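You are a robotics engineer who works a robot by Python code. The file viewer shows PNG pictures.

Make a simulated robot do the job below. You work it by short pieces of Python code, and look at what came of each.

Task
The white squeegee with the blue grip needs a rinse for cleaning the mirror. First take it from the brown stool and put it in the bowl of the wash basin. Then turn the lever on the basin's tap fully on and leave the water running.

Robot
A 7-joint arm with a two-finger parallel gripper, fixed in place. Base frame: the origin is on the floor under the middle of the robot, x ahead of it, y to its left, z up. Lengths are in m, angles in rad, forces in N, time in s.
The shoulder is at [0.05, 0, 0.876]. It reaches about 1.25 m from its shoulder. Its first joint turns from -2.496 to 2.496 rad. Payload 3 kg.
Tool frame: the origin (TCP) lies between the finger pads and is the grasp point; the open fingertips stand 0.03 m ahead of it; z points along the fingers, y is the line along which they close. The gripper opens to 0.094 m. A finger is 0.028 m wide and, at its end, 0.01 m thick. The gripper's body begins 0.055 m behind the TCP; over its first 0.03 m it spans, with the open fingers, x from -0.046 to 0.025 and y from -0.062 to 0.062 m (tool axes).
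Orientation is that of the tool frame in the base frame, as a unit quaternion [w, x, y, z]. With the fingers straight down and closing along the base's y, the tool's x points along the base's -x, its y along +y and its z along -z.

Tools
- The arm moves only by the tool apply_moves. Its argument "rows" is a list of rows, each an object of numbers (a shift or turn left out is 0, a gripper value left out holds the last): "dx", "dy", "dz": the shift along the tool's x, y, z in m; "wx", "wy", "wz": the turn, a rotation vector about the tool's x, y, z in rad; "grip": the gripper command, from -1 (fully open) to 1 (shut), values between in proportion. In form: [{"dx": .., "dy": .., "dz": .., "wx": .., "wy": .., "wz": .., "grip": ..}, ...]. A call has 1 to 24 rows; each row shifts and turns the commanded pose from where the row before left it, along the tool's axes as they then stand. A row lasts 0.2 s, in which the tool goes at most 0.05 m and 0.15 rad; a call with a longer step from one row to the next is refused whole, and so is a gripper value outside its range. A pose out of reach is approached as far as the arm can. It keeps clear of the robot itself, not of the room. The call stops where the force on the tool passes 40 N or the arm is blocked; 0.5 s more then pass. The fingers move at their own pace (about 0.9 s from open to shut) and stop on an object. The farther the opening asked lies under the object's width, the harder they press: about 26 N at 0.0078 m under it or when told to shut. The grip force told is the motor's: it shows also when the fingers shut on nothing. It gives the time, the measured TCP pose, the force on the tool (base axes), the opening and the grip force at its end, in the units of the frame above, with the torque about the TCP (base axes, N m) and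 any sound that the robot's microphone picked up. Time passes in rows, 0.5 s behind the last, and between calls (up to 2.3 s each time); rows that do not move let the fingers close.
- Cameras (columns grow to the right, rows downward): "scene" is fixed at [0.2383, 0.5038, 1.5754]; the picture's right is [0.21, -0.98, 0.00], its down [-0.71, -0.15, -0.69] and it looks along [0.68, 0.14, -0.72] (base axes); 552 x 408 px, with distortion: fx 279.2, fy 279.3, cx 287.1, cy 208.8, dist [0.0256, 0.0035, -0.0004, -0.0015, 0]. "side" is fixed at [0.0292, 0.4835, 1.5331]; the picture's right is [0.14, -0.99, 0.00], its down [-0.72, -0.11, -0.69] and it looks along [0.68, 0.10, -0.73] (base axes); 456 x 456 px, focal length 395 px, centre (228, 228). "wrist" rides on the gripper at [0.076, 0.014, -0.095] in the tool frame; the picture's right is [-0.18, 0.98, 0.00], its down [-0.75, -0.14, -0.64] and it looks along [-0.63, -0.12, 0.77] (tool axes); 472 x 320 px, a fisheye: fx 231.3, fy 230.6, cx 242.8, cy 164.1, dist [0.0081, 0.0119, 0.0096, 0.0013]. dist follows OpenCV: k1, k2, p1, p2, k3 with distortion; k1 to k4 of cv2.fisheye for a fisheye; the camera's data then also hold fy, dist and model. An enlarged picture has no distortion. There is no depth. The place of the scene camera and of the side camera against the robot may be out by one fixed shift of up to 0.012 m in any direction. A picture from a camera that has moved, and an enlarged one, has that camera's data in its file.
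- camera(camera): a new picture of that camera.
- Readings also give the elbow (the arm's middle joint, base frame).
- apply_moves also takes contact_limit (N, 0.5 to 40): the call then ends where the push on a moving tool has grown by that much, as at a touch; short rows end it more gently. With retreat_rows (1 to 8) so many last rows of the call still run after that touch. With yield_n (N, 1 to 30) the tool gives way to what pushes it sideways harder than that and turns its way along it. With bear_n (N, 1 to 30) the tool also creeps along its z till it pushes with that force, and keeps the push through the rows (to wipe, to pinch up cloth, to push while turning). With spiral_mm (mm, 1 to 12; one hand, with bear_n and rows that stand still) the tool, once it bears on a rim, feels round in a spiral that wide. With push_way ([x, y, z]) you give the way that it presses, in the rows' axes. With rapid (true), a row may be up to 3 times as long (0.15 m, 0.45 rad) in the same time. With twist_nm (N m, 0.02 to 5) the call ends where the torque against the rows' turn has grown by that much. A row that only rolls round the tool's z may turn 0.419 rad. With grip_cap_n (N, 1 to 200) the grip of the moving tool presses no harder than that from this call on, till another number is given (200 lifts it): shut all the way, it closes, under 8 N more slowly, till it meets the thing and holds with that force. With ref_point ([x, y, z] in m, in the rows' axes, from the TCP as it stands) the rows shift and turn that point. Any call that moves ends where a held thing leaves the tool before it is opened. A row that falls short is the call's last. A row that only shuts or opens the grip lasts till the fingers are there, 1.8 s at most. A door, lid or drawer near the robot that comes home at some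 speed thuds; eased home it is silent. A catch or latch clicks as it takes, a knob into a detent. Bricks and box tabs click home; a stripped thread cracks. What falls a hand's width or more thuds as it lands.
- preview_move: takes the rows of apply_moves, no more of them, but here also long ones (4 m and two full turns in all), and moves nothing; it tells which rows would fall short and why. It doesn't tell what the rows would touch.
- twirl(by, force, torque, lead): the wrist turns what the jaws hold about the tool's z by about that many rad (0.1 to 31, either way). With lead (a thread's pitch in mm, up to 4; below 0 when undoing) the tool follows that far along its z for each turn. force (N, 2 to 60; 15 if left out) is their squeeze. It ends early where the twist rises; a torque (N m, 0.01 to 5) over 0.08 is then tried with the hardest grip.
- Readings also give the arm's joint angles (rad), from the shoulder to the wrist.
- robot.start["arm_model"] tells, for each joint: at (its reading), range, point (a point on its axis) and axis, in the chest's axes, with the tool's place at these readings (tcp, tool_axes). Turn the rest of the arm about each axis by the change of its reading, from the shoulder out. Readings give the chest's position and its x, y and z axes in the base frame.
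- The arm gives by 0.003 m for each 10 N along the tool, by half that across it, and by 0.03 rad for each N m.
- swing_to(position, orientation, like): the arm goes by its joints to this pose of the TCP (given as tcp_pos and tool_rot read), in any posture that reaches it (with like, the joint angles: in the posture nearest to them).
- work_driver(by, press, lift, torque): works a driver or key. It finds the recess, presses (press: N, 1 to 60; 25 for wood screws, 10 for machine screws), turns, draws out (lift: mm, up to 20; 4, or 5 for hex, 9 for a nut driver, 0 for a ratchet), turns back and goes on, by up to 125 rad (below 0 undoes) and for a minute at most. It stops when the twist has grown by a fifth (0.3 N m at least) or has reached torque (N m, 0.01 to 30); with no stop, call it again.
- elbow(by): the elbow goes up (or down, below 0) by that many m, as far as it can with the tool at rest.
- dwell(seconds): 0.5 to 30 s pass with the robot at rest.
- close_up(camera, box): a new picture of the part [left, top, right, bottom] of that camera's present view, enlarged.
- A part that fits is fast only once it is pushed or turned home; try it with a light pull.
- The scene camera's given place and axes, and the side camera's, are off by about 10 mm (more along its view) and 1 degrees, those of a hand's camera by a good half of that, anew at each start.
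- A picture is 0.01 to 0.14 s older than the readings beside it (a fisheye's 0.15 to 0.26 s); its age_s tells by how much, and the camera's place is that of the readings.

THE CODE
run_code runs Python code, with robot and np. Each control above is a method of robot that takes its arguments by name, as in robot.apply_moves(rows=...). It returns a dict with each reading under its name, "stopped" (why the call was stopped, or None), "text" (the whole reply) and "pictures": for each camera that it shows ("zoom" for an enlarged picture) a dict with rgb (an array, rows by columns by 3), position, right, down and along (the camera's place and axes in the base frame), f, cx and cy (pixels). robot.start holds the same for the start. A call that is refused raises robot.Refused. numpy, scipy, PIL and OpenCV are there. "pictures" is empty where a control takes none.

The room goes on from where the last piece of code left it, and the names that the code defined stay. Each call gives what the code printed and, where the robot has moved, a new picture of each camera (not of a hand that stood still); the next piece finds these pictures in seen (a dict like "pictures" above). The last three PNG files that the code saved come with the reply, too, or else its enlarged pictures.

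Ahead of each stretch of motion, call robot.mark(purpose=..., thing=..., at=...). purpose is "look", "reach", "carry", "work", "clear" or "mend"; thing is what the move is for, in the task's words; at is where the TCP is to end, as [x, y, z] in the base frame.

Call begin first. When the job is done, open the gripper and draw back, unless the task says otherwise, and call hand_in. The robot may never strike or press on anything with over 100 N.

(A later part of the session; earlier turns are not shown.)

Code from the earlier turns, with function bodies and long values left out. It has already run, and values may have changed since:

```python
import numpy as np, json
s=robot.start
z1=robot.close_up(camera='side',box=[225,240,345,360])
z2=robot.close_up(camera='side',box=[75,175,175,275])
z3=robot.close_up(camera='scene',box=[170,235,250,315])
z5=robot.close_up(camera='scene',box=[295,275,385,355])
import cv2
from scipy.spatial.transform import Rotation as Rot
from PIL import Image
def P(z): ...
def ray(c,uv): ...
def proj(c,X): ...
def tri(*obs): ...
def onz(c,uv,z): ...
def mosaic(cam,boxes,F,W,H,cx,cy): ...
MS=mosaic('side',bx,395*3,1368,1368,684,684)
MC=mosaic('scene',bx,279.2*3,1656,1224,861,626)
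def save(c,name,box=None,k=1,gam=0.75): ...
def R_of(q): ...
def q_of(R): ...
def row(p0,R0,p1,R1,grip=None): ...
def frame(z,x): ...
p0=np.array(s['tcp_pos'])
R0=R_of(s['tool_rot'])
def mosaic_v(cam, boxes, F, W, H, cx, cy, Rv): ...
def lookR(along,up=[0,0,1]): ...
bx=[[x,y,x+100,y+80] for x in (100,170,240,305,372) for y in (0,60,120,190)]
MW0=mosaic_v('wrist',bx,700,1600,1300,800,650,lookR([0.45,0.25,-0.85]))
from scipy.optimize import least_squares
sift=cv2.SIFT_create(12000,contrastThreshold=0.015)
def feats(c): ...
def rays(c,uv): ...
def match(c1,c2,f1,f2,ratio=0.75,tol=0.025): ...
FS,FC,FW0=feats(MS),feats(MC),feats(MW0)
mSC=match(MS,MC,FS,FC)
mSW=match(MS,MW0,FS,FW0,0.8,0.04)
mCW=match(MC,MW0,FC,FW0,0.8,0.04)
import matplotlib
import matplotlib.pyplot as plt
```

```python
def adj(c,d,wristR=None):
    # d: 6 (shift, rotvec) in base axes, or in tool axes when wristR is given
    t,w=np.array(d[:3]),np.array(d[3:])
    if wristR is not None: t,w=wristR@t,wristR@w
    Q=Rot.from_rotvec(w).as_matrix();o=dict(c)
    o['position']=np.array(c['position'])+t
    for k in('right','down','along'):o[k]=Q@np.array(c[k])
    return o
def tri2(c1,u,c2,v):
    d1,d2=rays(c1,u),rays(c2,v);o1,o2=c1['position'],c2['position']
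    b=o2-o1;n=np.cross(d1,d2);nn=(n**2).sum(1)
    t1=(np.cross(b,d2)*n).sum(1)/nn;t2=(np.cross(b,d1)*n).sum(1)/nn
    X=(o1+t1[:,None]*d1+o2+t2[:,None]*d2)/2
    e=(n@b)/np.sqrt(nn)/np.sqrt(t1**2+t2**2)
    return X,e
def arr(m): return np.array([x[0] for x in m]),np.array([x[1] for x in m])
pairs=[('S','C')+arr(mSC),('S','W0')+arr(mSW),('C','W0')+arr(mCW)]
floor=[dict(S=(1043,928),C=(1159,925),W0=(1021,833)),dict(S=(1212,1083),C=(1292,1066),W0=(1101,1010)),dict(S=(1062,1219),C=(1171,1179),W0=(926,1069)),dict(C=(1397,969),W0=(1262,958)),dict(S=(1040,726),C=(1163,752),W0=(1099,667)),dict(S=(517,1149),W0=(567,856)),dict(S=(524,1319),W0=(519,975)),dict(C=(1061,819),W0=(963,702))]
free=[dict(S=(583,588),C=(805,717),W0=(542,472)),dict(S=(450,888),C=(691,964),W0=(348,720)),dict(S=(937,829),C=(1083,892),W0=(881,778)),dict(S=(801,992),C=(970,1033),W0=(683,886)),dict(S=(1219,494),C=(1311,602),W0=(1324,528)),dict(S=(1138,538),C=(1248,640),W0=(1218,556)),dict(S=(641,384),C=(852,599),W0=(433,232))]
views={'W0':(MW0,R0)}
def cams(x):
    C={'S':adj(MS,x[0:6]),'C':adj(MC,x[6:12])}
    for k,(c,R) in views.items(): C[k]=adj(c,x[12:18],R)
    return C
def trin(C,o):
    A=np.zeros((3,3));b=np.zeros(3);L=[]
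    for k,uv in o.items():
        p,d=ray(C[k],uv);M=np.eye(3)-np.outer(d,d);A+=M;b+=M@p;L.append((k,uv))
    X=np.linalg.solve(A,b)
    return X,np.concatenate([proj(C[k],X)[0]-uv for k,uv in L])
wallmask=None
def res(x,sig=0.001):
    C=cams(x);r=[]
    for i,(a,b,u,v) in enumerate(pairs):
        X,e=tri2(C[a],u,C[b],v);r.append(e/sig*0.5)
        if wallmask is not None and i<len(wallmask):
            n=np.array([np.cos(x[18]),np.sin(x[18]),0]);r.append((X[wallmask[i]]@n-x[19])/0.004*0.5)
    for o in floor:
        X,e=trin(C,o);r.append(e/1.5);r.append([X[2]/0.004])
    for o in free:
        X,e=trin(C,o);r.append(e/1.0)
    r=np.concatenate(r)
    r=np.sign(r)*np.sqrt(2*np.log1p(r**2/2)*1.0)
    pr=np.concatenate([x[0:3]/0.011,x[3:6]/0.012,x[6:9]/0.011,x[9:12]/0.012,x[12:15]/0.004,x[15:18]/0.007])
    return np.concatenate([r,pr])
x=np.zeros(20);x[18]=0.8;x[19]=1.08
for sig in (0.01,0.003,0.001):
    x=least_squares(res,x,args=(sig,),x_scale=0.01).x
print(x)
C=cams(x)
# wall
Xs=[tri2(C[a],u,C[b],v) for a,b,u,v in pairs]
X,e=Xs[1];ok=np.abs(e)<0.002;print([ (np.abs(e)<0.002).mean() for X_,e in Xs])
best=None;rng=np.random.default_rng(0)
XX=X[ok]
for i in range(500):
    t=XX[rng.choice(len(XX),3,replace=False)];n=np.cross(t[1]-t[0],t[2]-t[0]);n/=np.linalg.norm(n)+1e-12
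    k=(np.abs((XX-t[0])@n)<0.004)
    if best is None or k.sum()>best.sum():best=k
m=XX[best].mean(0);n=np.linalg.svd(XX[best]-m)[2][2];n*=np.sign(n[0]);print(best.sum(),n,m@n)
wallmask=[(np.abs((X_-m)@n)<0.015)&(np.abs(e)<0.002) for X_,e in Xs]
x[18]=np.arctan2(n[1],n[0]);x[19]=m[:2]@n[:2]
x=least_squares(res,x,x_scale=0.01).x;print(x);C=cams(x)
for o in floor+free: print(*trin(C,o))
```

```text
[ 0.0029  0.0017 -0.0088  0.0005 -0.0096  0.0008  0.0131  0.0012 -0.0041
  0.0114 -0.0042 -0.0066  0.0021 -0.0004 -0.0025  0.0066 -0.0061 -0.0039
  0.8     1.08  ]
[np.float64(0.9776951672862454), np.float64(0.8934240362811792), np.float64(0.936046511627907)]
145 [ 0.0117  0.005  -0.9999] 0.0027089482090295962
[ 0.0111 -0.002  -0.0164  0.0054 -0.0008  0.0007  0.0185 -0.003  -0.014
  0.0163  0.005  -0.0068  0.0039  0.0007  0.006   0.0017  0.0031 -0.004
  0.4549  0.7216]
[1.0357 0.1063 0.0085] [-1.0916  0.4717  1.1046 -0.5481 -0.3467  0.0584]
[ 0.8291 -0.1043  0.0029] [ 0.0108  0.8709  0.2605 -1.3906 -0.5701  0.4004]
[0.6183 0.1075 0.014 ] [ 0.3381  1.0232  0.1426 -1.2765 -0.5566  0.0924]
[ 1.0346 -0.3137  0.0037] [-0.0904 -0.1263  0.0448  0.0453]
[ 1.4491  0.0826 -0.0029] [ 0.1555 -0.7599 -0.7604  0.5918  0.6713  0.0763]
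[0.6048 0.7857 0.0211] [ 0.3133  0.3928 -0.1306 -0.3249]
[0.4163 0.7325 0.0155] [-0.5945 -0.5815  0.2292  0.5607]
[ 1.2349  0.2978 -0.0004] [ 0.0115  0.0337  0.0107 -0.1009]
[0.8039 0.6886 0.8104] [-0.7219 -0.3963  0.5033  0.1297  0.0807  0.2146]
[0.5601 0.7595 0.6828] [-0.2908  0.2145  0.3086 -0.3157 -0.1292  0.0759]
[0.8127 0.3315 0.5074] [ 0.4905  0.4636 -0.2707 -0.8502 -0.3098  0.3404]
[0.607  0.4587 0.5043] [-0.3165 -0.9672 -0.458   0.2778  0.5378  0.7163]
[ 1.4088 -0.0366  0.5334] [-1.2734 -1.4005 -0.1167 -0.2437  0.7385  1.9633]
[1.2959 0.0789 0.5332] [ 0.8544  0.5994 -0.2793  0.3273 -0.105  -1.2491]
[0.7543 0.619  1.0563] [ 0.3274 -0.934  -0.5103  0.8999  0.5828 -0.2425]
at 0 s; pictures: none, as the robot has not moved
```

```python
wallmask=None
x=least_squares(res,x,x_scale=0.01).x;C=cams(x)
Xs=[tri2(C[a],u,C[b],v) for a,b,u,v in pairs]
X,e=Xs[1];XX=X[(np.abs(e)<0.002)&(X[:,2]>0.6)&(np.abs(X[:,:2].sum(1)*0.707-1.08)<0.05)]
best=None
for i in range(500):
    t=XX[rng.choice(len(XX),3,replace=False)];n=np.cross(t[1]-t[0],t[2]-t[0]);n/=np.linalg.norm(n)+1e-12
    k=(np.abs((XX-t[0])@n)<0.003)
    if best is None or k.sum()>best.sum():best=k
m=XX[best].mean(0);n=np.linalg.svd(XX[best]-m)[2][2];n*=np.sign(n[0]);print(best.sum(),n,m@n)
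wallmask=[(np.abs((X_-m)@n)<0.012)&(np.abs(e)<0.002)&(X_[:,2]>0.3) for X_,e in Xs]
x[18]=np.arctan2(n[1],n[0]);x[19]=m[:2]@n[:2]
x=least_squares(res,x,x_scale=0.01).x;print(x);C=cams(x)
for o in floor+free: print(*trin(C,o))
def cs(c): return adj(c,x[0:6])
def cc(c): return adj(c,x[6:12])
print('tap top',tri((cs(P(z2)),(146,100)),(cc(P(z3)),(205,86))))
print('lever tip',tri((cs(P(z2)),(220,198)),(cc(P(z3)),(261,195))))
print('lever root',tri((cs(P(z2)),(173,145)),(cc(P(z3)),(226,128))))
print('spout',tri((cs(P(z2)),(286,370)),(cc(P(z3)),(322,335))))
print('joint',trin(C,dict(S=(850,862),C=(1012,918),W0=(783,783))))
print('fingertip L',trin(C,dict(S=(1162,478),C=(1298,772))), 'expected', p0+R0@[-0.0,0.052,0.03])
print('screws',trin(C,dict(S=(1249,338),C=(1392,693),W0=(903,258))),trin(C,dict(S=(1287,341),C=(1430,698),W0=(1110,323))))
```

```text
113 [0.7123 0.7018 0.0031] 1.0976135460343068
[ 0.0042  0.0018 -0.0086 -0.0021 -0.0064  0.0012  0.0146  0.0016 -0.0046
  0.0088 -0.0008 -0.0063  0.0025 -0.0005 -0.002   0.0091 -0.0032 -0.004
  0.7787  1.0924]
[1.0536 0.0931 0.0006] [-1.0685  0.449   1.0717 -0.5238 -0.3288  0.0559]
[ 0.8435 -0.1207 -0.0039] [ 0.0305  0.8188  0.2302 -1.3126 -0.5401  0.372 ]
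[0.6292 0.0945 0.0047] [ 0.324   0.9389  0.0788 -1.2162 -0.4894  0.1302]
[ 1.0514 -0.3323  0.0017] [-0.0371 -0.0981 -0.0025 -0.0026]
[ 1.4753  0.0686 -0.0101] [ 0.1914 -0.7579 -0.7863  0.5555  0.6564  0.1087]
[0.6154 0.7835 0.006 ] [ 0.2276  0.2945 -0.0953 -0.238 ]
[ 0.4239  0.7293 -0.0003] [-0.6965 -0.6914  0.2688  0.6601]
[ 1.256   0.2877 -0.0086] [ 0.0026 -0.0053  0.0066 -0.0606]
[0.8126 0.6906 0.8103] [-0.7162 -0.4143  0.4923  0.1636  0.0948  0.1918]
[0.5658 0.7615 0.6788] [-0.2558  0.1876  0.272  -0.2811 -0.1124  0.0653]
[0.8235 0.3257 0.5053] [ 0.5105  0.4399 -0.2784 -0.7794 -0.2974  0.2806]
[0.6146 0.4547 0.5001] [-0.2999 -1.0233 -0.4853  0.3475  0.5633  0.6963]
[ 1.4315 -0.0487  0.5358] [-1.1554 -1.3704 -0.0886 -0.3056  0.5595  1.9669]
[1.3161 0.069  0.5345] [ 0.92    0.6418 -0.2749  0.2882 -0.1777 -1.2604]
[0.7606 0.6217 1.0602] [ 0.3065 -0.9034 -0.5092  0.983   0.6155 -0.4342]
tap top (array([0.6362, 0.8407, 0.9426]), [0.0003, 0.0003])
lever tip (array([0.584 , 0.7881, 0.9356]), [0.0005, 0.0005])
lever root (array([0.6219, 0.8255, 0.9286]), [0.0002, 0.0002])
spout (array([0.556 , 0.762 , 0.8493]), [0.0001, 0.0001])
joint (array([0.7606, 0.4171, 0.5166]), array([-0.4564, -0.8894, -0.0427,  0.835 ,  0.4813, -0.0458]))
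fingertip L (array([0.5894, 0.3047, 1.1374]), array([-0.9826,  0.1935,  0.8734, -0.1359])) expected [0.6033 0.3117 1.1367]
screws (array([0.5785, 0.2921, 1.2297]), array([-1.0476, -1.1273,  1.1299, -0.1507, -1.7807,  8.8359])) (array([0.5778, 0.2746, 1.2302]), array([-0.4021, -1.5487,  0.1215,  0.2665, -0.5961,  8.262 ]))
at 0 s; pictures: none, as the robot has not moved
```

```python
nv=np.array([np.cos(x[18]),np.sin(x[18]),0]);tv=np.array([nv[1],-nv[0],0]);zv=np.array([0,0,1.])
def B(t,n,z): return t*tv+n*nv+z*zv
def toB(p): return np.array([p@tv,p@nv,p[2]])
def ortho(c,z,t0,t1,n0,n1,k=1000,grid=0.05):
    T,N=np.meshgrid(np.arange(t0,t1,1/k),np.arange(n1,n0,-1/k))
    X=T[...,None]*tv+N[...,None]*nv+z*zv
    uv=proj(c,X.reshape(-1,3)).reshape(T.shape+(2,)).astype(np.float32)
    im=cv2.remap(c['rgb'],uv[...,0],uv[...,1],cv2.INTER_CUBIC).copy()
    im=(255*(im/255.)**0.75).astype(np.uint8)
    if grid:
      ov=im.copy()
      for t in np.arange(np.ceil(t0/grid)*grid,t1,grid):
        u=int(round((t-t0)*k));cv2.line(ov,(u,0),(u,im.shape[0]),(0,255,255),1);cv2.putText(im,f'{t:.2f}',(u+2,12),0,0.35,(255,255,255),1);cv2.putText(ov,f'{t:.2f}',(u+2,12),0,0.35,(255,255,255),1)
      for n_ in np.arange(np.ceil(n0/grid)*grid,n1,grid):
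        v=int(round((n1-n_)*k));cv2.line(ov,(0,v),(im.shape[1],v),(0,255,255),1);cv2.putText(im,f'{n_:.2f}',(2,v-2),0,0.35,(255,255,255),1);cv2.putText(ov,f'{n_:.2f}',(2,v-2),0,0.35,(255,255,255),1)
      im=cv2.addWeighted(im,0.7,ov,0.3,0)
    return im
a=[ortho(C[k],0.81,-0.48,0.2,0.62,1.15) for k in ('S','C','W0')]
b=ortho(C['W0'],0.508,-0.13,0.55,0.62,1.15)
Image.fromarray(np.vstack([np.hstack([a[0],a[1]]),np.hstack([a[2],b[:,:a[2].shape[1]]])])).save('ortho.png')
za=P(robot.close_up(camera='side',box=[85,185,155,255]));zb=P(robot.close_up(camera='scene',box=[178,240,238,305]))
save(za,'tapS.png',k=2);save(zb,'tapC.png',k=2)
```

```text
at 0 s; pictures: ortho.png, tapS.png, tapC.png
```

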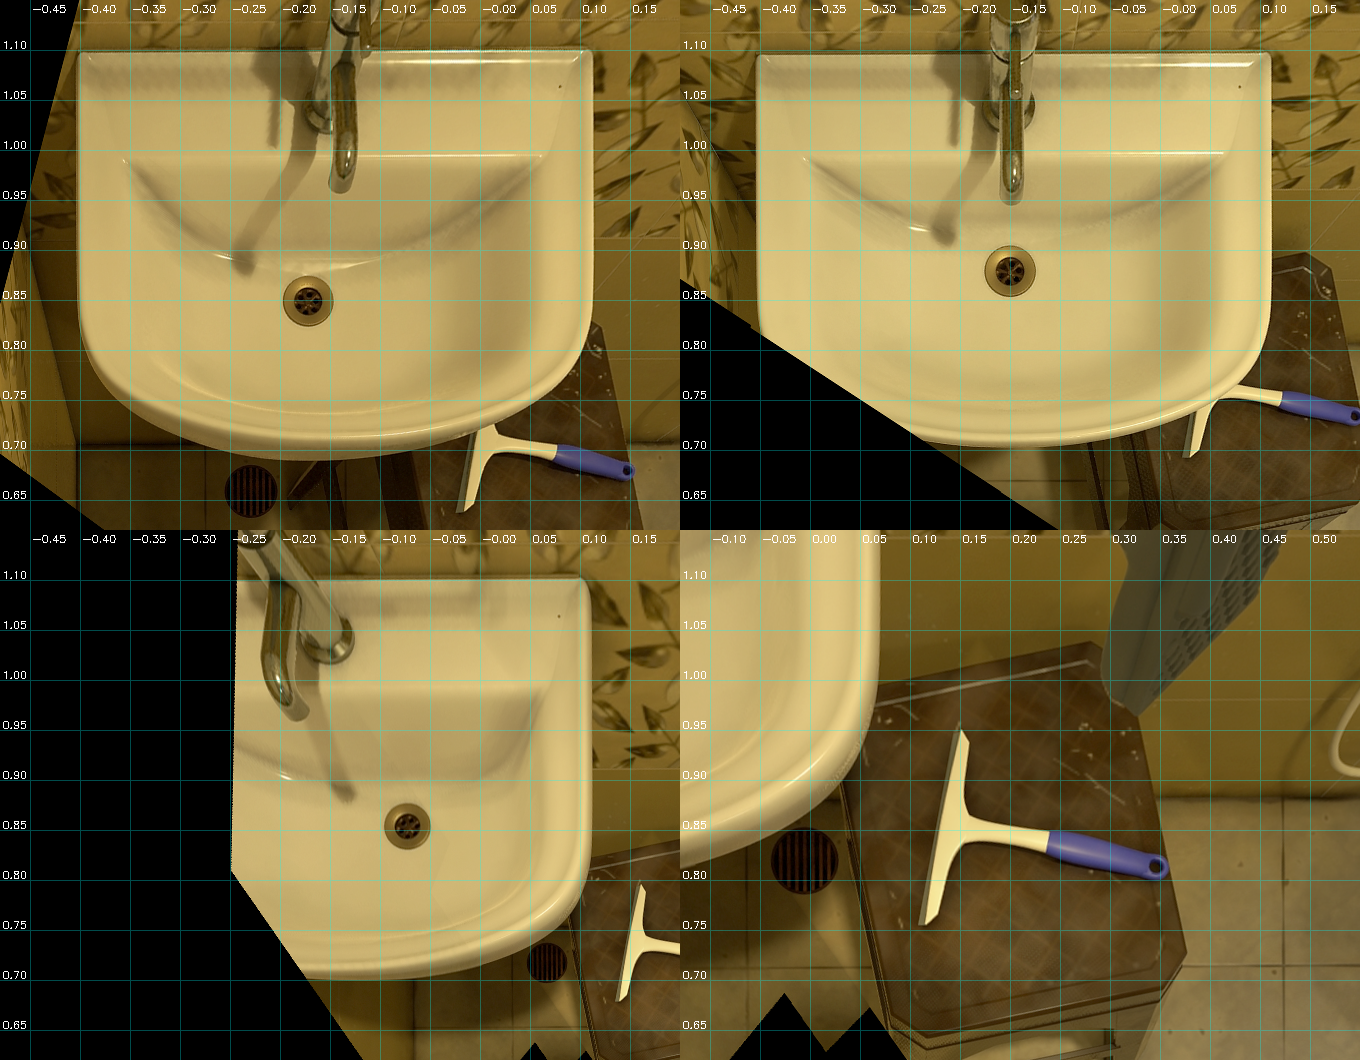

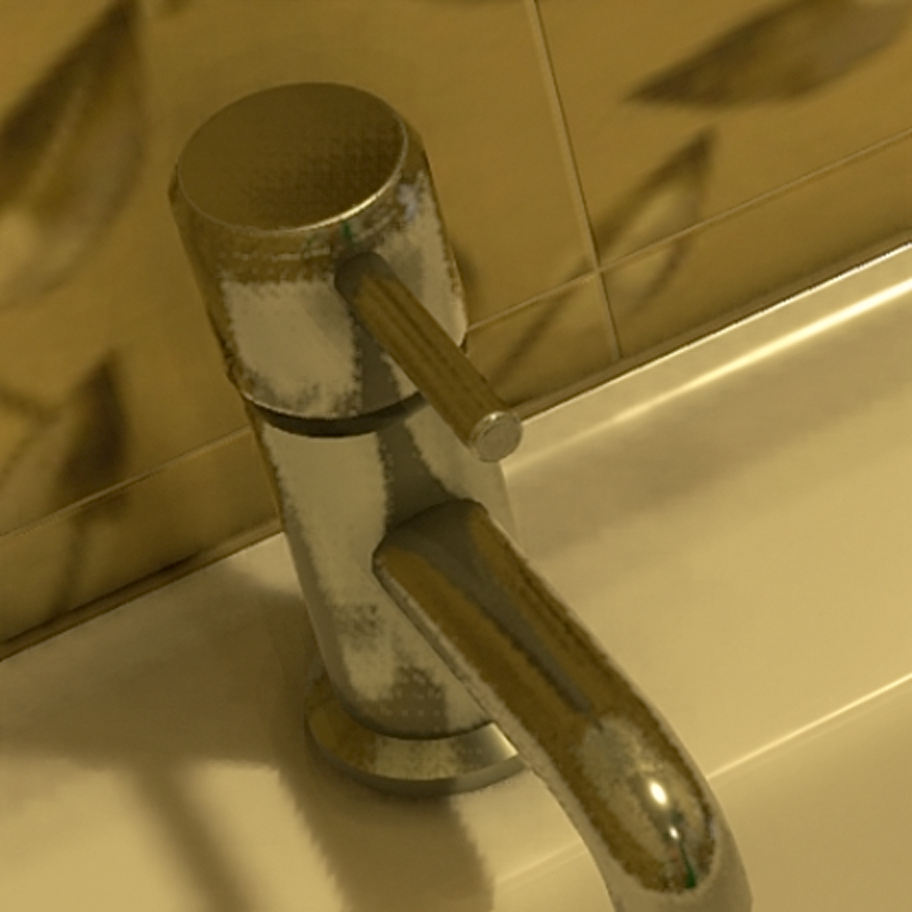

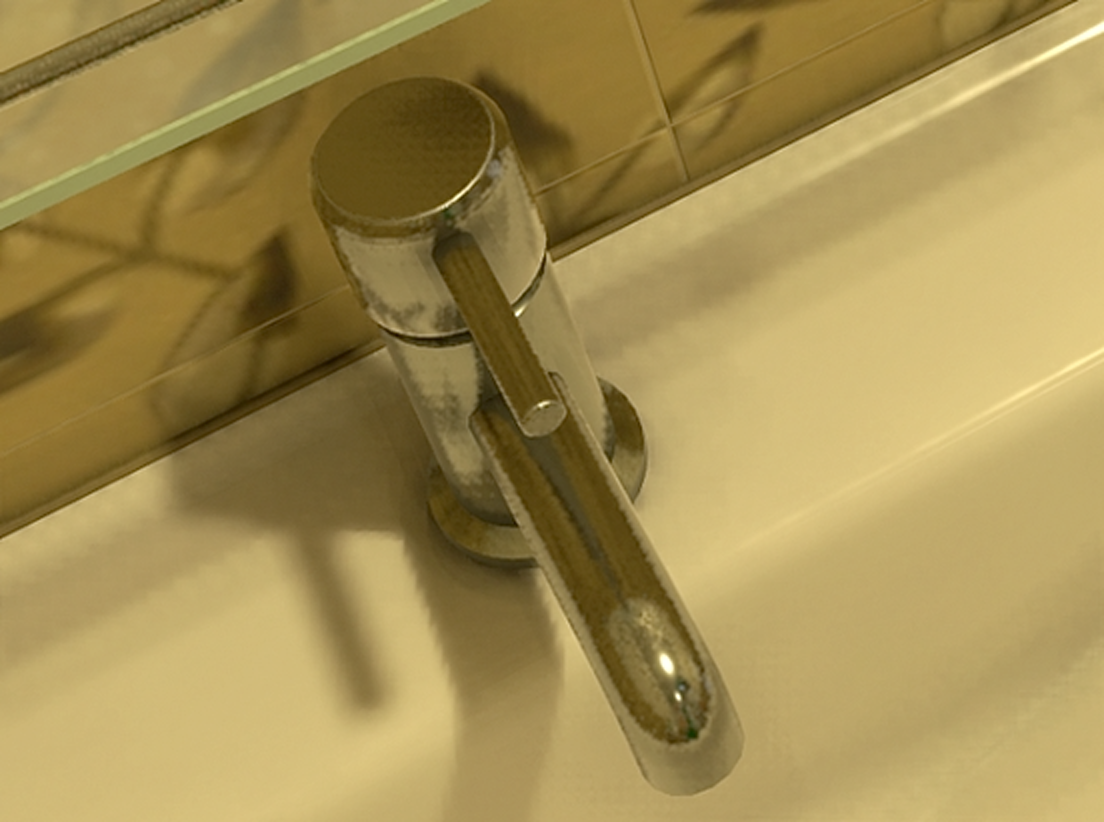

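```python
X,e=Xs[1];k=(np.abs(e)<0.002)&(np.abs(X[:,2]-0.5)<0.04)&(np.linalg.norm(X[:,:2]-[0.73,0.42],axis=1)<0.2);print('stool pts z',np.sort(X[k,2]))
cur=dict(p=p0.copy(),R=R0.copy(),r=s)
def upd(r):
    cur['p']=np.array(r['tcp_pos']);cur['R']=R_of(r['tool_rot']);cur['r']=r;return r
def slerp(Ra,Rb,u): return Ra@Rot.from_rotvec(u*Rot.from_matrix(Ra.T@Rb).as_rotvec()).as_matrix()
def rows_from(poses,grip=None,p=None,R=None):
    p=cur['p'] if p is None else p;R=cur['R'] if R is None else R;out=[]
    for i,(q,Q) in enumerate(poses):
        g=grip[i] if isinstance(grip,(list,tuple,np.ndarray)) else grip
        out.append(row(p,R,q,Q,g));p,R=np.array(q),Q
    return out
def ease(n,a=0.25):
    u=(np.arange(n)+0.5)/n;v=np.minimum(1,np.minimum(u,1-u)/a+0.15);c=np.cumsum(v);return c/c[-1]
def line(p1,R1,n,p=None,R=None,a=0.25):
    p=cur['p'] if p is None else p;R=cur['R'] if R is None else R
    return [(p+(np.array(p1)-p)*u,slerp(R,R1,u)) for u in ease(n,a)]
def chk(rows):
    d=max(np.linalg.norm([r['dx'],r['dy'],r['dz']]) for r in rows);w=max(np.linalg.norm([r['wx'],r['wy'],r['wz']]) for r in rows)
    print(len(rows),'rows, max step',round(d,4),round(w,4));return d<=0.05 and w<=0.15
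def G(gap): return 1-2*gap/0.094
hd=B(0.982,-0.187,0)
Rg=frame([0,0,-1],hd)
pg=B(0.278,0.827,0.53)
pre=pg+[0,0,0.085]
rows=rows_from(line(pre,Rg,20),grip=G(0.064))
pv=robot.preview_move(rows=rows)['text'];print(pv,pre)
if chk(rows) and 'every row is in reach' in pv:
    robot.mark(purpose='reach',thing='white squeegee with the blue grip',at=[float(v) for v in pre])
    r=upd(robot.apply_moves(rows=rows));print(r['text'])
```

```text
stool pts z [0.4858 0.4878 0.4883 0.4899 0.4915 0.4915 0.4918 0.4919 0.492  0.4923
 0.4924 0.4927 0.4927 0.4927 0.4928 0.4928 0.4928 0.4929 0.493  0.493
 0.4932 0.4932 0.4933 0.4933 0.4934 0.4935 0.4936 0.4938 0.4938 0.4941
 0.4941 0.4941 0.4944 0.4944 0.4944 0.4946 0.4947 0.4948 0.4952 0.4952
 0.4956 0.4958 0.4958 0.4968 0.4985 0.5065 0.5077 0.5204 0.5204]
every row is in reach [0.7839 0.3829 0.615 ]
20 rows, max step 0.0362 0.1318
time: 4.4
tcp_pos: [0.7821, 0.382, 0.6156]
tool_rot: [0.002, 0.882, -0.471, 0.0]
ft_force: [-0.7, 0.3, -0.4]
torque: [-0.03, -0.03, -0.03]
finger_gap: 0.0641
grip_force: 0.0
joint angles: [-0.525, 0.543, 0.031, 0.082, 0.005, 0.396, -1.7]
elbow: [0.5771, 0.2789, 1.0026]
joints allow a turn about the tool's z of: [4.712, -1.396]
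chest position: [-0.0007, -0.0002, 0.9618]
chest axes: [[1.0, 0.0004, -0.0001], [-0.0004, 1.0, -0.0001], [0.0001, 0.0001, 1.0]]
at 4 s; pictures: scene, wrist, side
```

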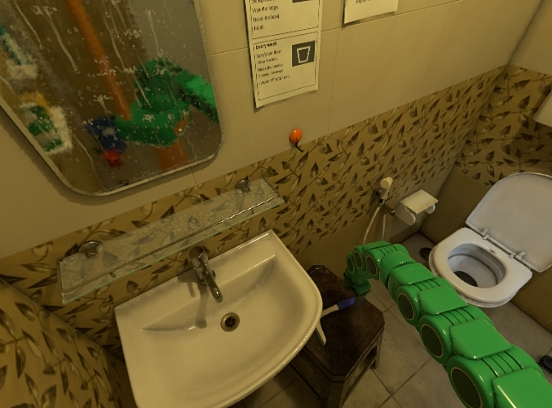

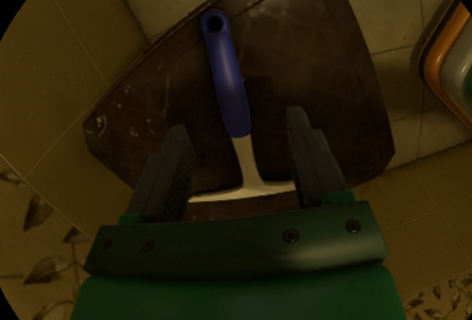

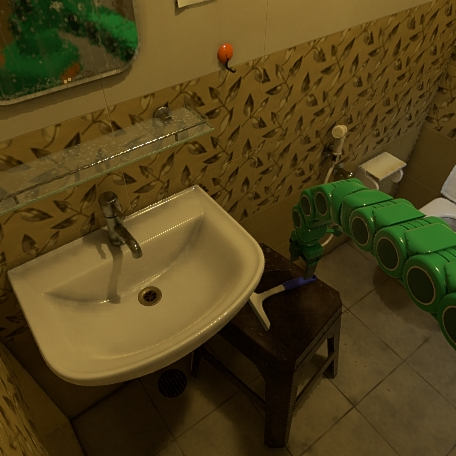

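```python
bx=[[x_,y,x_+100,y+80] for x_ in (60,140,220,300) for y in (0,65,130)]
MW1=mosaic_v('wrist',bx,600,1100,1000,550,500,lookR(-0.3*hd+[0,0,-1]))
save(MW1,'MW1.png',gam=0.6)
W1=adj(MW1,x[12:18],cur['R'])
a=ortho(W1,0.512,0.08,0.40,0.72,0.98,k=2200,grid=0.02);b=ortho(C['W0'],0.512,0.08,0.40,0.72,0.98,k=2200,grid=0.02)
Image.fromarray(np.hstack([a,b])).save('o.png')
print(toB(cur['p']))
```

```text
[0.2774 0.825  0.6156]
at 4 s; pictures: MW1.png, o.png
```

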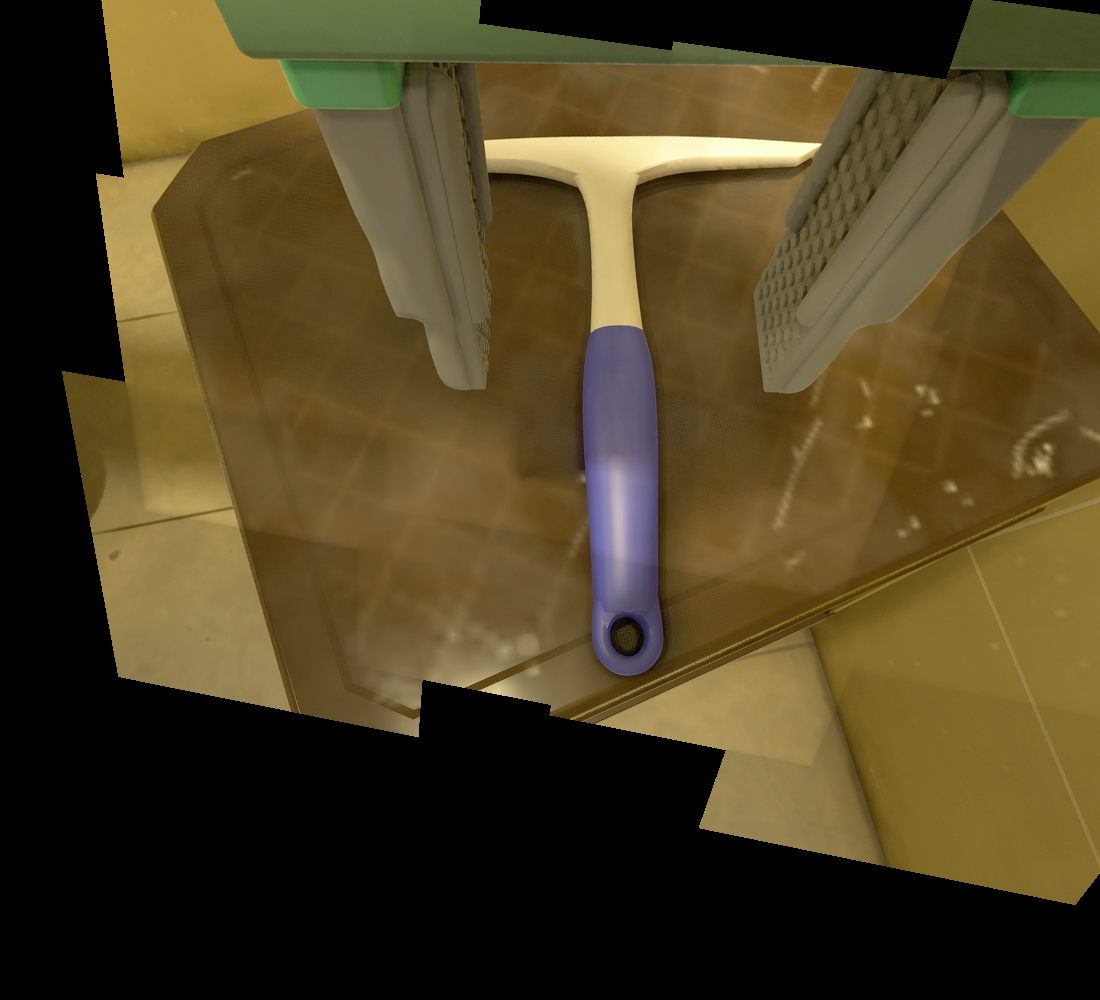

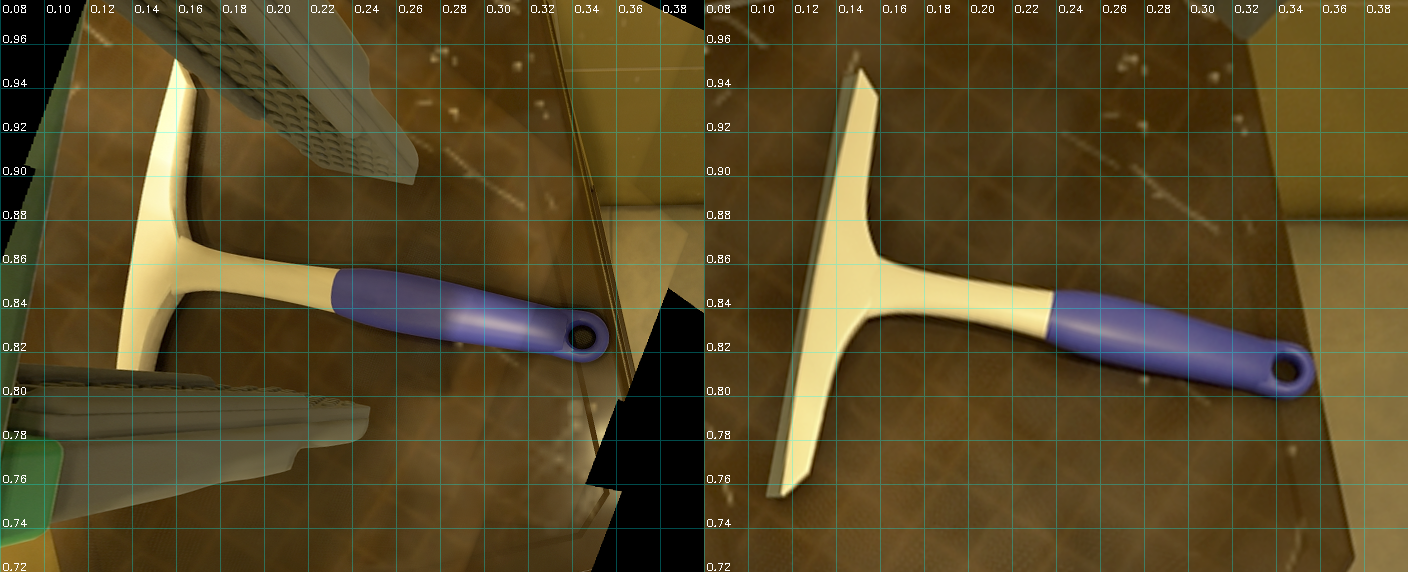

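```python
views['W1']=(MW1,cur['R'].copy())
def uvo(c,z,t0,n1,k,px): return tuple(proj(c,B(t0+px[0]/k,n1-px[1]/k,z))[0])
def o1(px): return uvo(W1,0.512,0.08,0.98,2200,px)
W0c=C['W0']
def o0(px): return uvo(W0c,0.512,0.08,0.98,2200,(px[0]-704,px[1]))
free[2]['W1']=o1((583,337));free[2]['W0']=o0((1286,369))
free+= [dict(W1=o1((176,59)),W0=o0((861,69))),dict(W1=o1((518,66)),W0=o0((1212,64))),dict(W1=o1((539,108)),W0=o0((1239,119))),dict(W1=o1((524,208)),W0=o0((1218,232))),dict(W1=o1((455,113)),W0=o0((1147,118))),dict(W1=o1((437,93)),W0=o0((1129,98)))]
# finger tips as seen by the wrist camera: inner near corners, symmetric about the tool's y=0
gap1=cur['r']['finger_gap'];p1=cur['p'].copy();R1=cur['R'].copy()
def fing(C):
    out=[]
    for uv in ((486,388),(765,391)):
        o,d=ray(C['W1'],uv);o=R1.T@(o-p1);d=R1.T@d;out.append(o+d*(0.03-o[2])/d[2])
    return np.array(out)
res0=res
def res1(x):
    f=fing(cams(x));return np.concatenate([res0(x),[(f[0,1]+f[1,1])/2/0.0007,(f[0,0]-f[1,0])/0.0007]])
print(fing(cams(x)))
x=least_squares(res1,x,x_scale=0.01).x;print(x);C=cams(x);print(fing(C))
for o in floor+free: 
    X_,e=trin(C,o);print(toB(X_),e.round(1))
a=ortho(C['W1'],0.512,0.08,0.40,0.72,0.98,k=2200,grid=0.02);b=ortho(C['W0'],0.512,0.08,0.40,0.72,0.98,k=2200,grid=0.02)
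Image.fromarray(np.hstack([a,b])).save('o.png')
```

```text
[[ 0.0148  0.026   0.03  ]
 [ 0.0149 -0.0388  0.03  ]]
[ 0.0025  0.0077 -0.0077 -0.0031 -0.0054  0.0026  0.0131  0.0081 -0.004
  0.0077  0.0002 -0.0051  0.0036  0.0057 -0.0024  0.0101 -0.002  -0.0053
  0.7794  1.0957]
[[ 0.0159  0.0321  0.03  ]
 [ 0.0159 -0.0329  0.03  ]]
[ 0.6685  0.8179 -0.0004] [-1.1  0.5  1.1 -0.5 -0.3  0. ]
[ 0.6735  0.5178 -0.0044] [ 0.   0.8  0.2 -1.3 -0.6  0.4]
[0.3696 0.5161 0.004 ] [ 0.3  0.9  0.1 -1.2 -0.5  0.1]
[0.9704 0.5176 0.0012] [-0.  -0.1  0.   0. ]
[ 0.9817  1.1012 -0.0112] [ 0.2 -0.8 -0.8  0.6  0.7  0.1]
[-0.1315  0.9899  0.0046] [ 0.2  0.3 -0.1 -0.2]
[-0.2273  0.8153 -0.0015] [-0.7 -0.7  0.3  0.7]
[ 0.6717  1.0987 -0.0098] [ 0.   0.   0.  -0.1]
[0.0732 1.0667 0.8094] [-0.7 -0.4  0.5  0.2  0.1  0.2]
[-0.1507  0.9402  0.678 ] [-0.3  0.1  0.3 -0.3 -0.1  0.1]
[0.3439 0.8205 0.4982] [-0.4  1.1 -1.  -1.3  1.2 -1.3 -6.9 -0.6]
[0.1024 0.7593 0.4994] [-0.3 -1.  -0.5  0.4  0.6  0.7]
[1.0346 0.9885 0.5353] [-1.1 -1.4 -0.1 -0.3  0.6  1.9]
[0.8698 0.9888 0.5338] [ 0.9  0.6 -0.3  0.3 -0.2 -1.3]
[0.0858 0.9816 1.0597] [ 0.3 -0.9 -0.5  0.9  0.6 -0.3]
[0.1452 0.9586 0.4971] [-0.2  0.1  0.  -0.1]
[0.31   0.9677 0.4825] [ 2.4  0.4 -0.2  0.6]
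[0.3218 0.9388 0.491 ] [-1.  -0.1  0.1 -0.3]
[0.3133 0.89   0.4845] [-4.   0.7 -0.2 -1.2]
[0.2788 0.9395 0.488 ] [ 2.3 -0.1 -0.1  0.7]
[0.2702 0.9482 0.4896] [ 1.6 -0.  -0.1  0.5]
at 4 s; pictures: o.png
```

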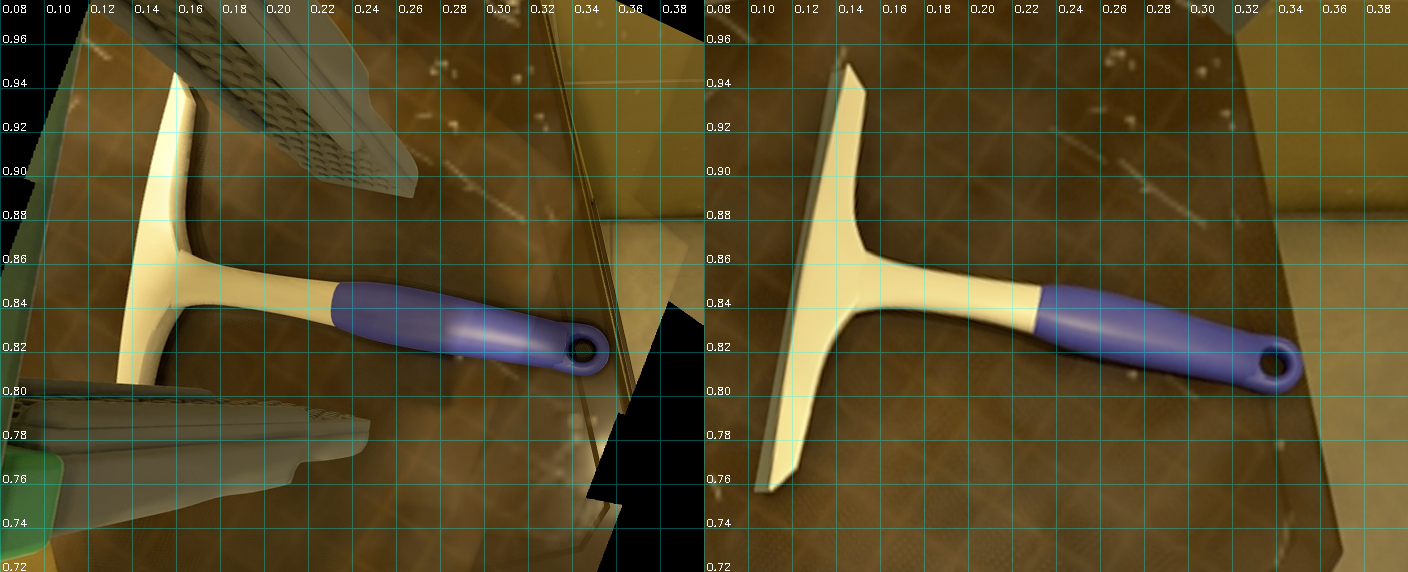

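```python
def bluemask(c):
    im=c['rgb'].astype(int);return ((im[...,2]>im[...,1]+4)&(im[...,2]>im[...,0]-2)&(im[...,2]>25)).astype(np.uint8)
def centre_n(c,z,t):
    ns=np.arange(0.78,0.89,0.0002);X=np.array([B(t,n_,z) for n_ in ns]);uv=proj(c,X).astype(np.float32)
    m=cv2.remap(bluemask(c).astype(np.float32),uv[:,0][None],uv[:,1][None],cv2.INTER_LINEAR)[0]>0.5
    return ((ns[m].min()+ns[m].max())/2,ns[m].max()-ns[m].min()) if m.any() else (np.nan,np.nan)
for t in (0.25,0.27,0.29,0.31):
    for z in (0.495,0.505,0.515):
        print(t,z,[np.round(centre_n(c,z,t),4).tolist() for c in (C['W1'],C['W0'],cs(P(z1)),cc(P(z5)))])
a=[ortho(c,0.49,0.22,0.38,0.86,0.99,k=3000,grid=0.02) for c in (C['W1'],C['W0'],cs(P(z1)),cc(P(z5)))]
Image.fromarray(np.vstack([np.hstack(a[:2]),np.hstack(a[2:])])).save('o.png')
```

```text
0.25 0.495 [[0.841, 0.0292], [0.8414, 0.0284], [0.8441, 0.0282], [0.8403, 0.0278]]
0.25 0.505 [[0.8395, 0.0274], [0.838, 0.0288], [0.8385, 0.0294], [0.8367, 0.0286]]
0.25 0.515 [[0.8381, 0.025], [0.8344, 0.0288], [0.8328, 0.0304], [0.8331, 0.029]]
0.27 0.495 [[0.8375, 0.0294], [0.8373, 0.031], [0.8399, 0.0318], [0.8363, 0.0306]]
0.27 0.505 [[0.8359, 0.0282], [0.8335, 0.0306], [0.834, 0.032], [0.8325, 0.0302]]
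0.27 0.515 [[0.8346, 0.0268], [0.8297, 0.0302], [0.8278, 0.0312], [0.8288, 0.03]]
0.29 0.495 [[0.8337, 0.0274], [0.8325, 0.0298], [0.8351, 0.0314], [0.8318, 0.0292]]
0.29 0.505 [[0.8324, 0.0264], [0.8281, 0.0282], [0.8288, 0.0312], [0.8277, 0.0282]]
0.29 0.515 [[0.8309, 0.0254], [0.8243, 0.0278], [0.8226, 0.0292], [0.824, 0.0276]]
0.31 0.495 [[0.83, 0.0252], [0.8272, 0.0272], [0.8295, 0.029], [0.8266, 0.0272]]
0.31 0.505 [[0.8286, 0.0244], [0.8239, 0.0258], [0.8231, 0.0286], [0.8232, 0.0264]]
0.31 0.515 [[0.8272, 0.0232], [0.8201, 0.0254], [0.8168, 0.0272], [0.8192, 0.0252]]
at 4 s; pictures: o.png
```

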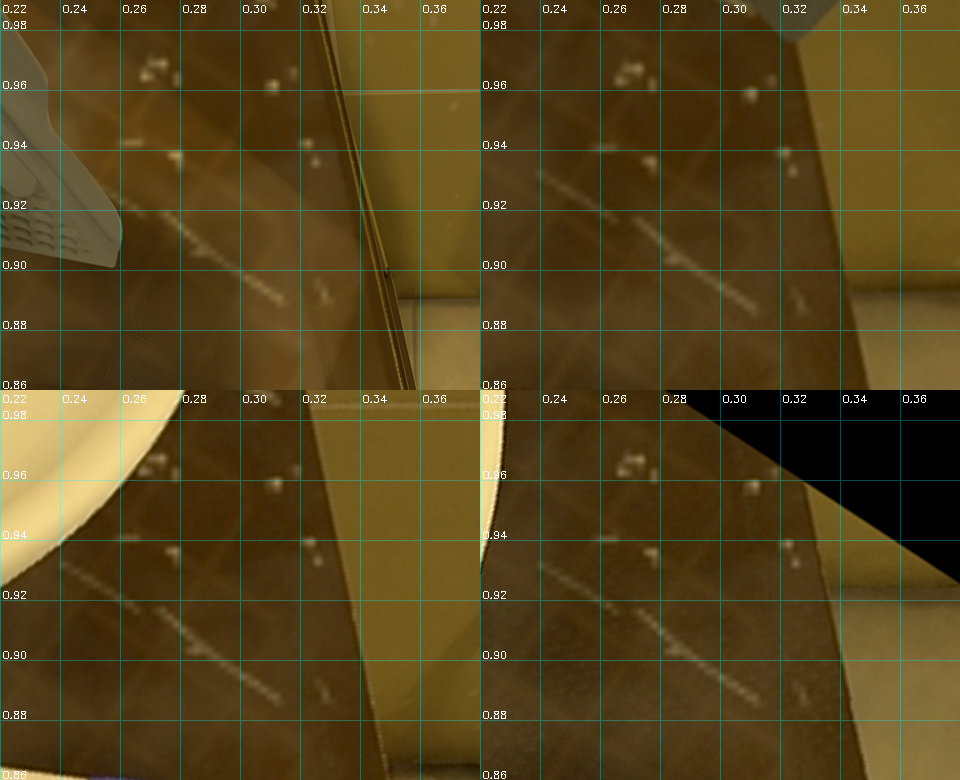

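```python
hd=B(0.984,-0.178,0);Rg=frame([0,0,-1],hd)
pg=B(0.268,0.8365,0.5245)
poses=line(pg,Rg,7,a=0.4)
rows=rows_from(poses)
rows+= [dict(dx=0.,dy=0.,dz=0.,wx=0.,wy=0.,wz=0.),dict(dx=0.,dy=0.,dz=0.,wx=0.,wy=0.,wz=0.,grip=1.0)]
if chk(rows):
    robot.mark(purpose='reach',thing='white squeegee with the blue grip',at=[float(v) for v in pg])
    r=upd(robot.apply_moves(rows=rows));print(r['text'])
    zz=P(robot.close_up(camera='wrist',box=[130,20,350,220]));save(zz,'w.png',k=2,gam=0.6)
    zz=P(robot.close_up(camera='side',box=[240,240,340,340]));save(zz,'s.png',k=2,gam=0.6)
```

```text
9 rows, max step 0.0184 0.0021
time: 6.9
tcp_pos: [0.7847, 0.3991, 0.5245]
tool_rot: [-0.003, 0.884, -0.467, 0.0]
ft_force: [0.6, -0.4, 0.5]
mean force: [0.19, -0.23, -0.24]
torque: [0.09, 0.1, 0.03]
finger_gap: 0.0263
grip_force: 26.8
joint angles: [-0.508, 0.646, 0.009, -0.028, 0.009, 0.435, -1.681]
elbow: [0.5697, 0.2815, 0.8833]
joints allow a turn about the tool's z of: [4.712, -1.222]
chest position: [-0.0007, -0.0002, 0.9618]
chest axes: [[1.0, 0.0004, -0.0001], [-0.0004, 1.0, -0.0001], [0.0001, 0.0001, 1.0]]
at 7 s; pictures: scene, wrist, side, w.png, s.png
```

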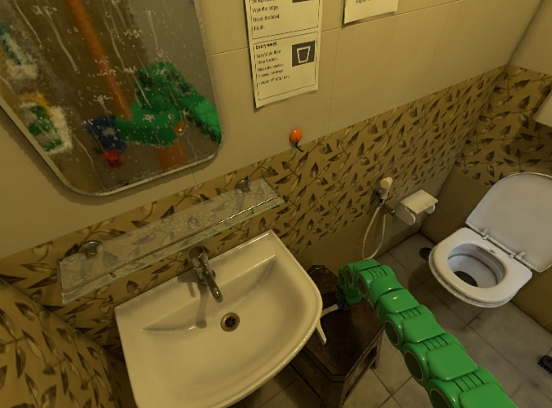

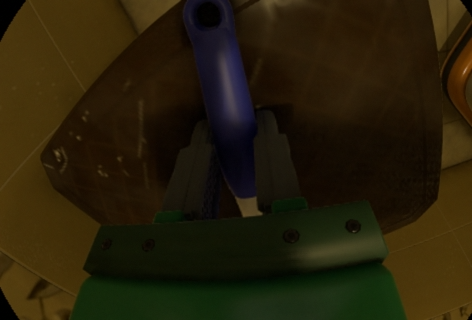

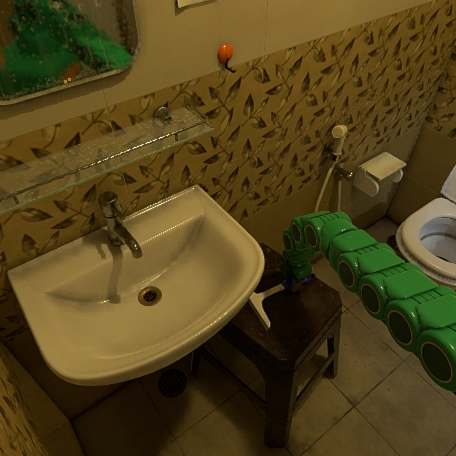

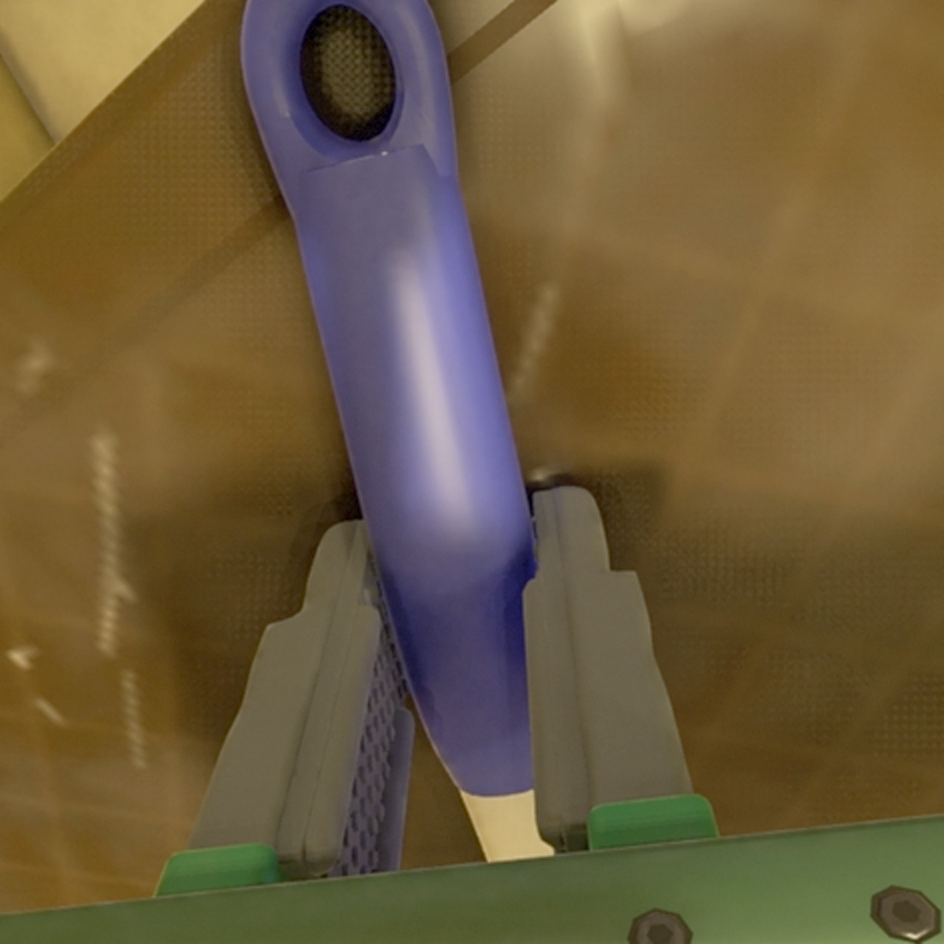

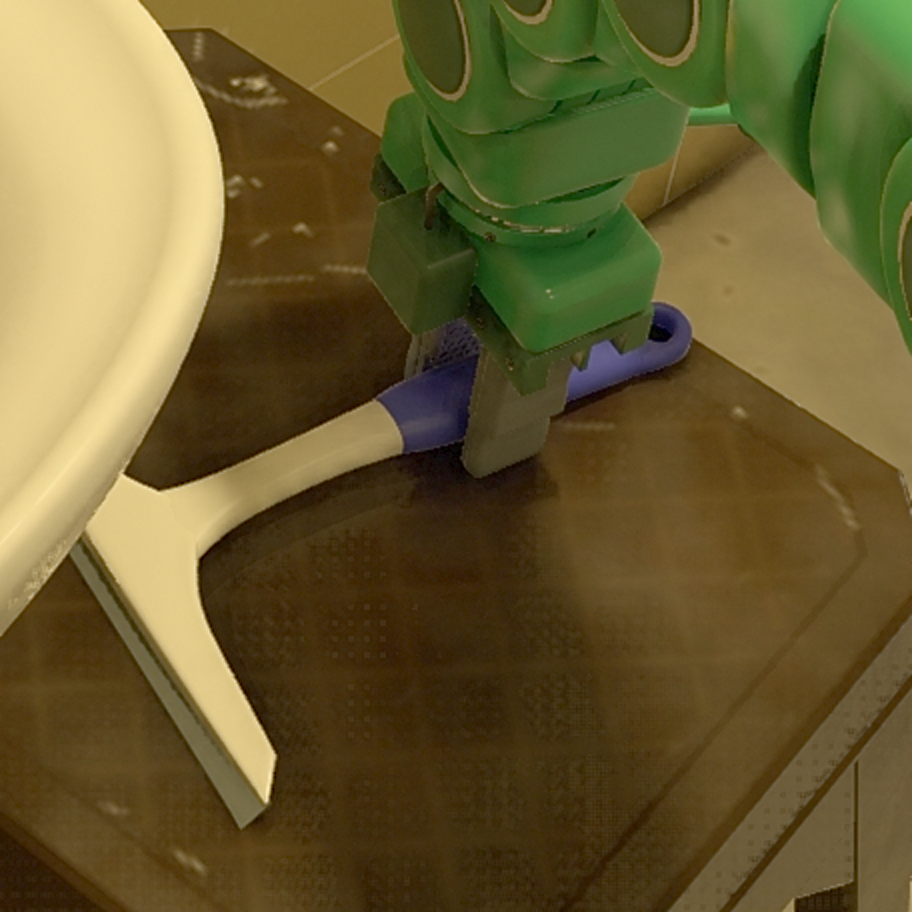

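```python
from scipy.interpolate import PchipInterpolator, CubicSpline
def RB(yaw,roll=0,pitch=0):
    # yaw: handle end toward the wall; roll: hand leans toward the wall; pitch: hand leans toward the blade
    h=B(np.cos(np.radians(yaw)),np.sin(np.radians(yaw)),0);R=frame([0,0,-1],h)
    return R@Rot.from_rotvec([-np.radians(roll),0,0]).as_matrix()@Rot.from_rotvec([0,np.radians(pitch),0]).as_matrix()
print('lean check',toB(-RB(10,10)[:,2]),toB(-RB(0,0,10)[:,2]))
sq={k:cur['R'].T@(v-cur['p']) for k,v in dict(A=B(0.140,0.957,0.493),Bt=B(0.1024,0.7593,0.493),H=B(0.355,0.819,0.493)).items()};print(sq)
def spline(wps,n,a=0.2):
    wps=np.array(wps,float);d=np.r_[0,np.cumsum(np.linalg.norm(np.diff(wps[:,:3],axis=0),axis=1))]
    f=PchipInterpolator(d,wps);u=np.linspace(0,d[-1],600);Q=f(u);L=np.r_[0,np.cumsum(np.linalg.norm(np.diff(Q[:,:3],axis=0),axis=1))]
    return f(np.interp(ease(n,a)*L[-1],L,u))
b0=toB(cur['p'])
W=spline([[*b0,-10.2,0],[0.285,0.833,0.62,-10,0],[0.30,0.825,0.76,-9,0],[0.29,0.818,0.875,-6,0],[0.22,0.812,0.925,0,0],[0.06,0.81,0.93,9,0],[-0.035,0.812,0.92,10,0],[-0.072,0.828,0.895,10,2]],24)
poses=[(B(*w[:3]),RB(w[3],w[4])) for w in W]
for p_,R_ in poses[::2]+poses[-1:]: print(toB(p_),*[toB(p_+R_@v) for v in sq.values()])
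print('spout shadow',toB(trin(C,dict(S=(345,897),C=(606,968),W0=(257,697)))[0]),trin(C,dict(S=(345,897),C=(606,968),W0=(257,697)))[1])
rows=rows_from(poses);pv=robot.preview_move(rows=rows)['text'];print(pv,chk(rows))
```

```text
lean check [-0.0302  0.171   0.9848] [-0.1736  0.      0.9848]
{'A': array([-0.146 , -0.0933,  0.0324]), 'Bt': array([-0.1476,  0.1079,  0.0313]), 'H': array([0.0902, 0.004 , 0.0312])}
[0.269  0.8383 0.5335] [0.1418 0.956  0.5011] [0.1046 0.7582 0.5022] [0.3571 0.8184 0.5023]
[0.2773 0.8358 0.5739] [0.15   0.9533 0.5415] [0.113  0.7555 0.5426] [0.3654 0.816  0.5427]
[0.2881 0.8317 0.6414] [0.1603 0.9488 0.609 ] [0.1241 0.7509 0.6101] [0.3762 0.8123 0.6102]
[0.2976 0.8277 0.7136] [0.1689 0.9437 0.6812] [0.1342 0.7455 0.6822] [0.3859 0.8089 0.6824]
[0.2995 0.8235 0.7863] [0.1691 0.9377 0.7539] [0.1373 0.739  0.7549] [0.3881 0.806  0.755 ]
[0.293  0.8193 0.8587] [0.159  0.9291 0.8263] [0.1337 0.7294 0.8274] [0.3821 0.8047 0.8275]
[0.2516 0.8137 0.9141] [0.1095 0.9129 0.8817] [0.0996 0.7119 0.8828] [0.3415 0.806  0.8829]
[0.1809 0.8111 0.9273] [0.0304 0.8972 0.8949] [0.0387 0.6961 0.896 ] [0.2712 0.8116 0.8961]
[0.108  0.8102 0.9296] [-0.0487  0.8841  0.8972] [-0.0246  0.6843  0.8983] [0.198  0.8178 0.8984]
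[0.0351 0.8101 0.9293] [-0.1241  0.8784  0.8969] [-0.0929  0.6796  0.8979] [0.1248 0.8209 0.898 ]
[-0.0327  0.8119  0.9205] [-0.1927  0.8784  0.8881] [-0.1594  0.68    0.8892] [0.0568 0.8236 0.8893]
[-0.0658  0.8241  0.9007] [-0.2257  0.8898  0.8659] [-0.1924  0.6914  0.8722] [0.0238 0.8351 0.8696]
[-0.072  0.828  0.895] [-0.2318  0.8934  0.8594] [-0.1985  0.6951  0.8674] [0.0177 0.8387 0.8639]
spout shadow [-0.2277  0.9809  0.6852] [-1.7731 -1.2833  1.0179  0.6888  0.428   0.453 ]
24 rows, max step 0.0364 0.0457
every row is in reach True
at 7 s; pictures: scene, wrist, side
```

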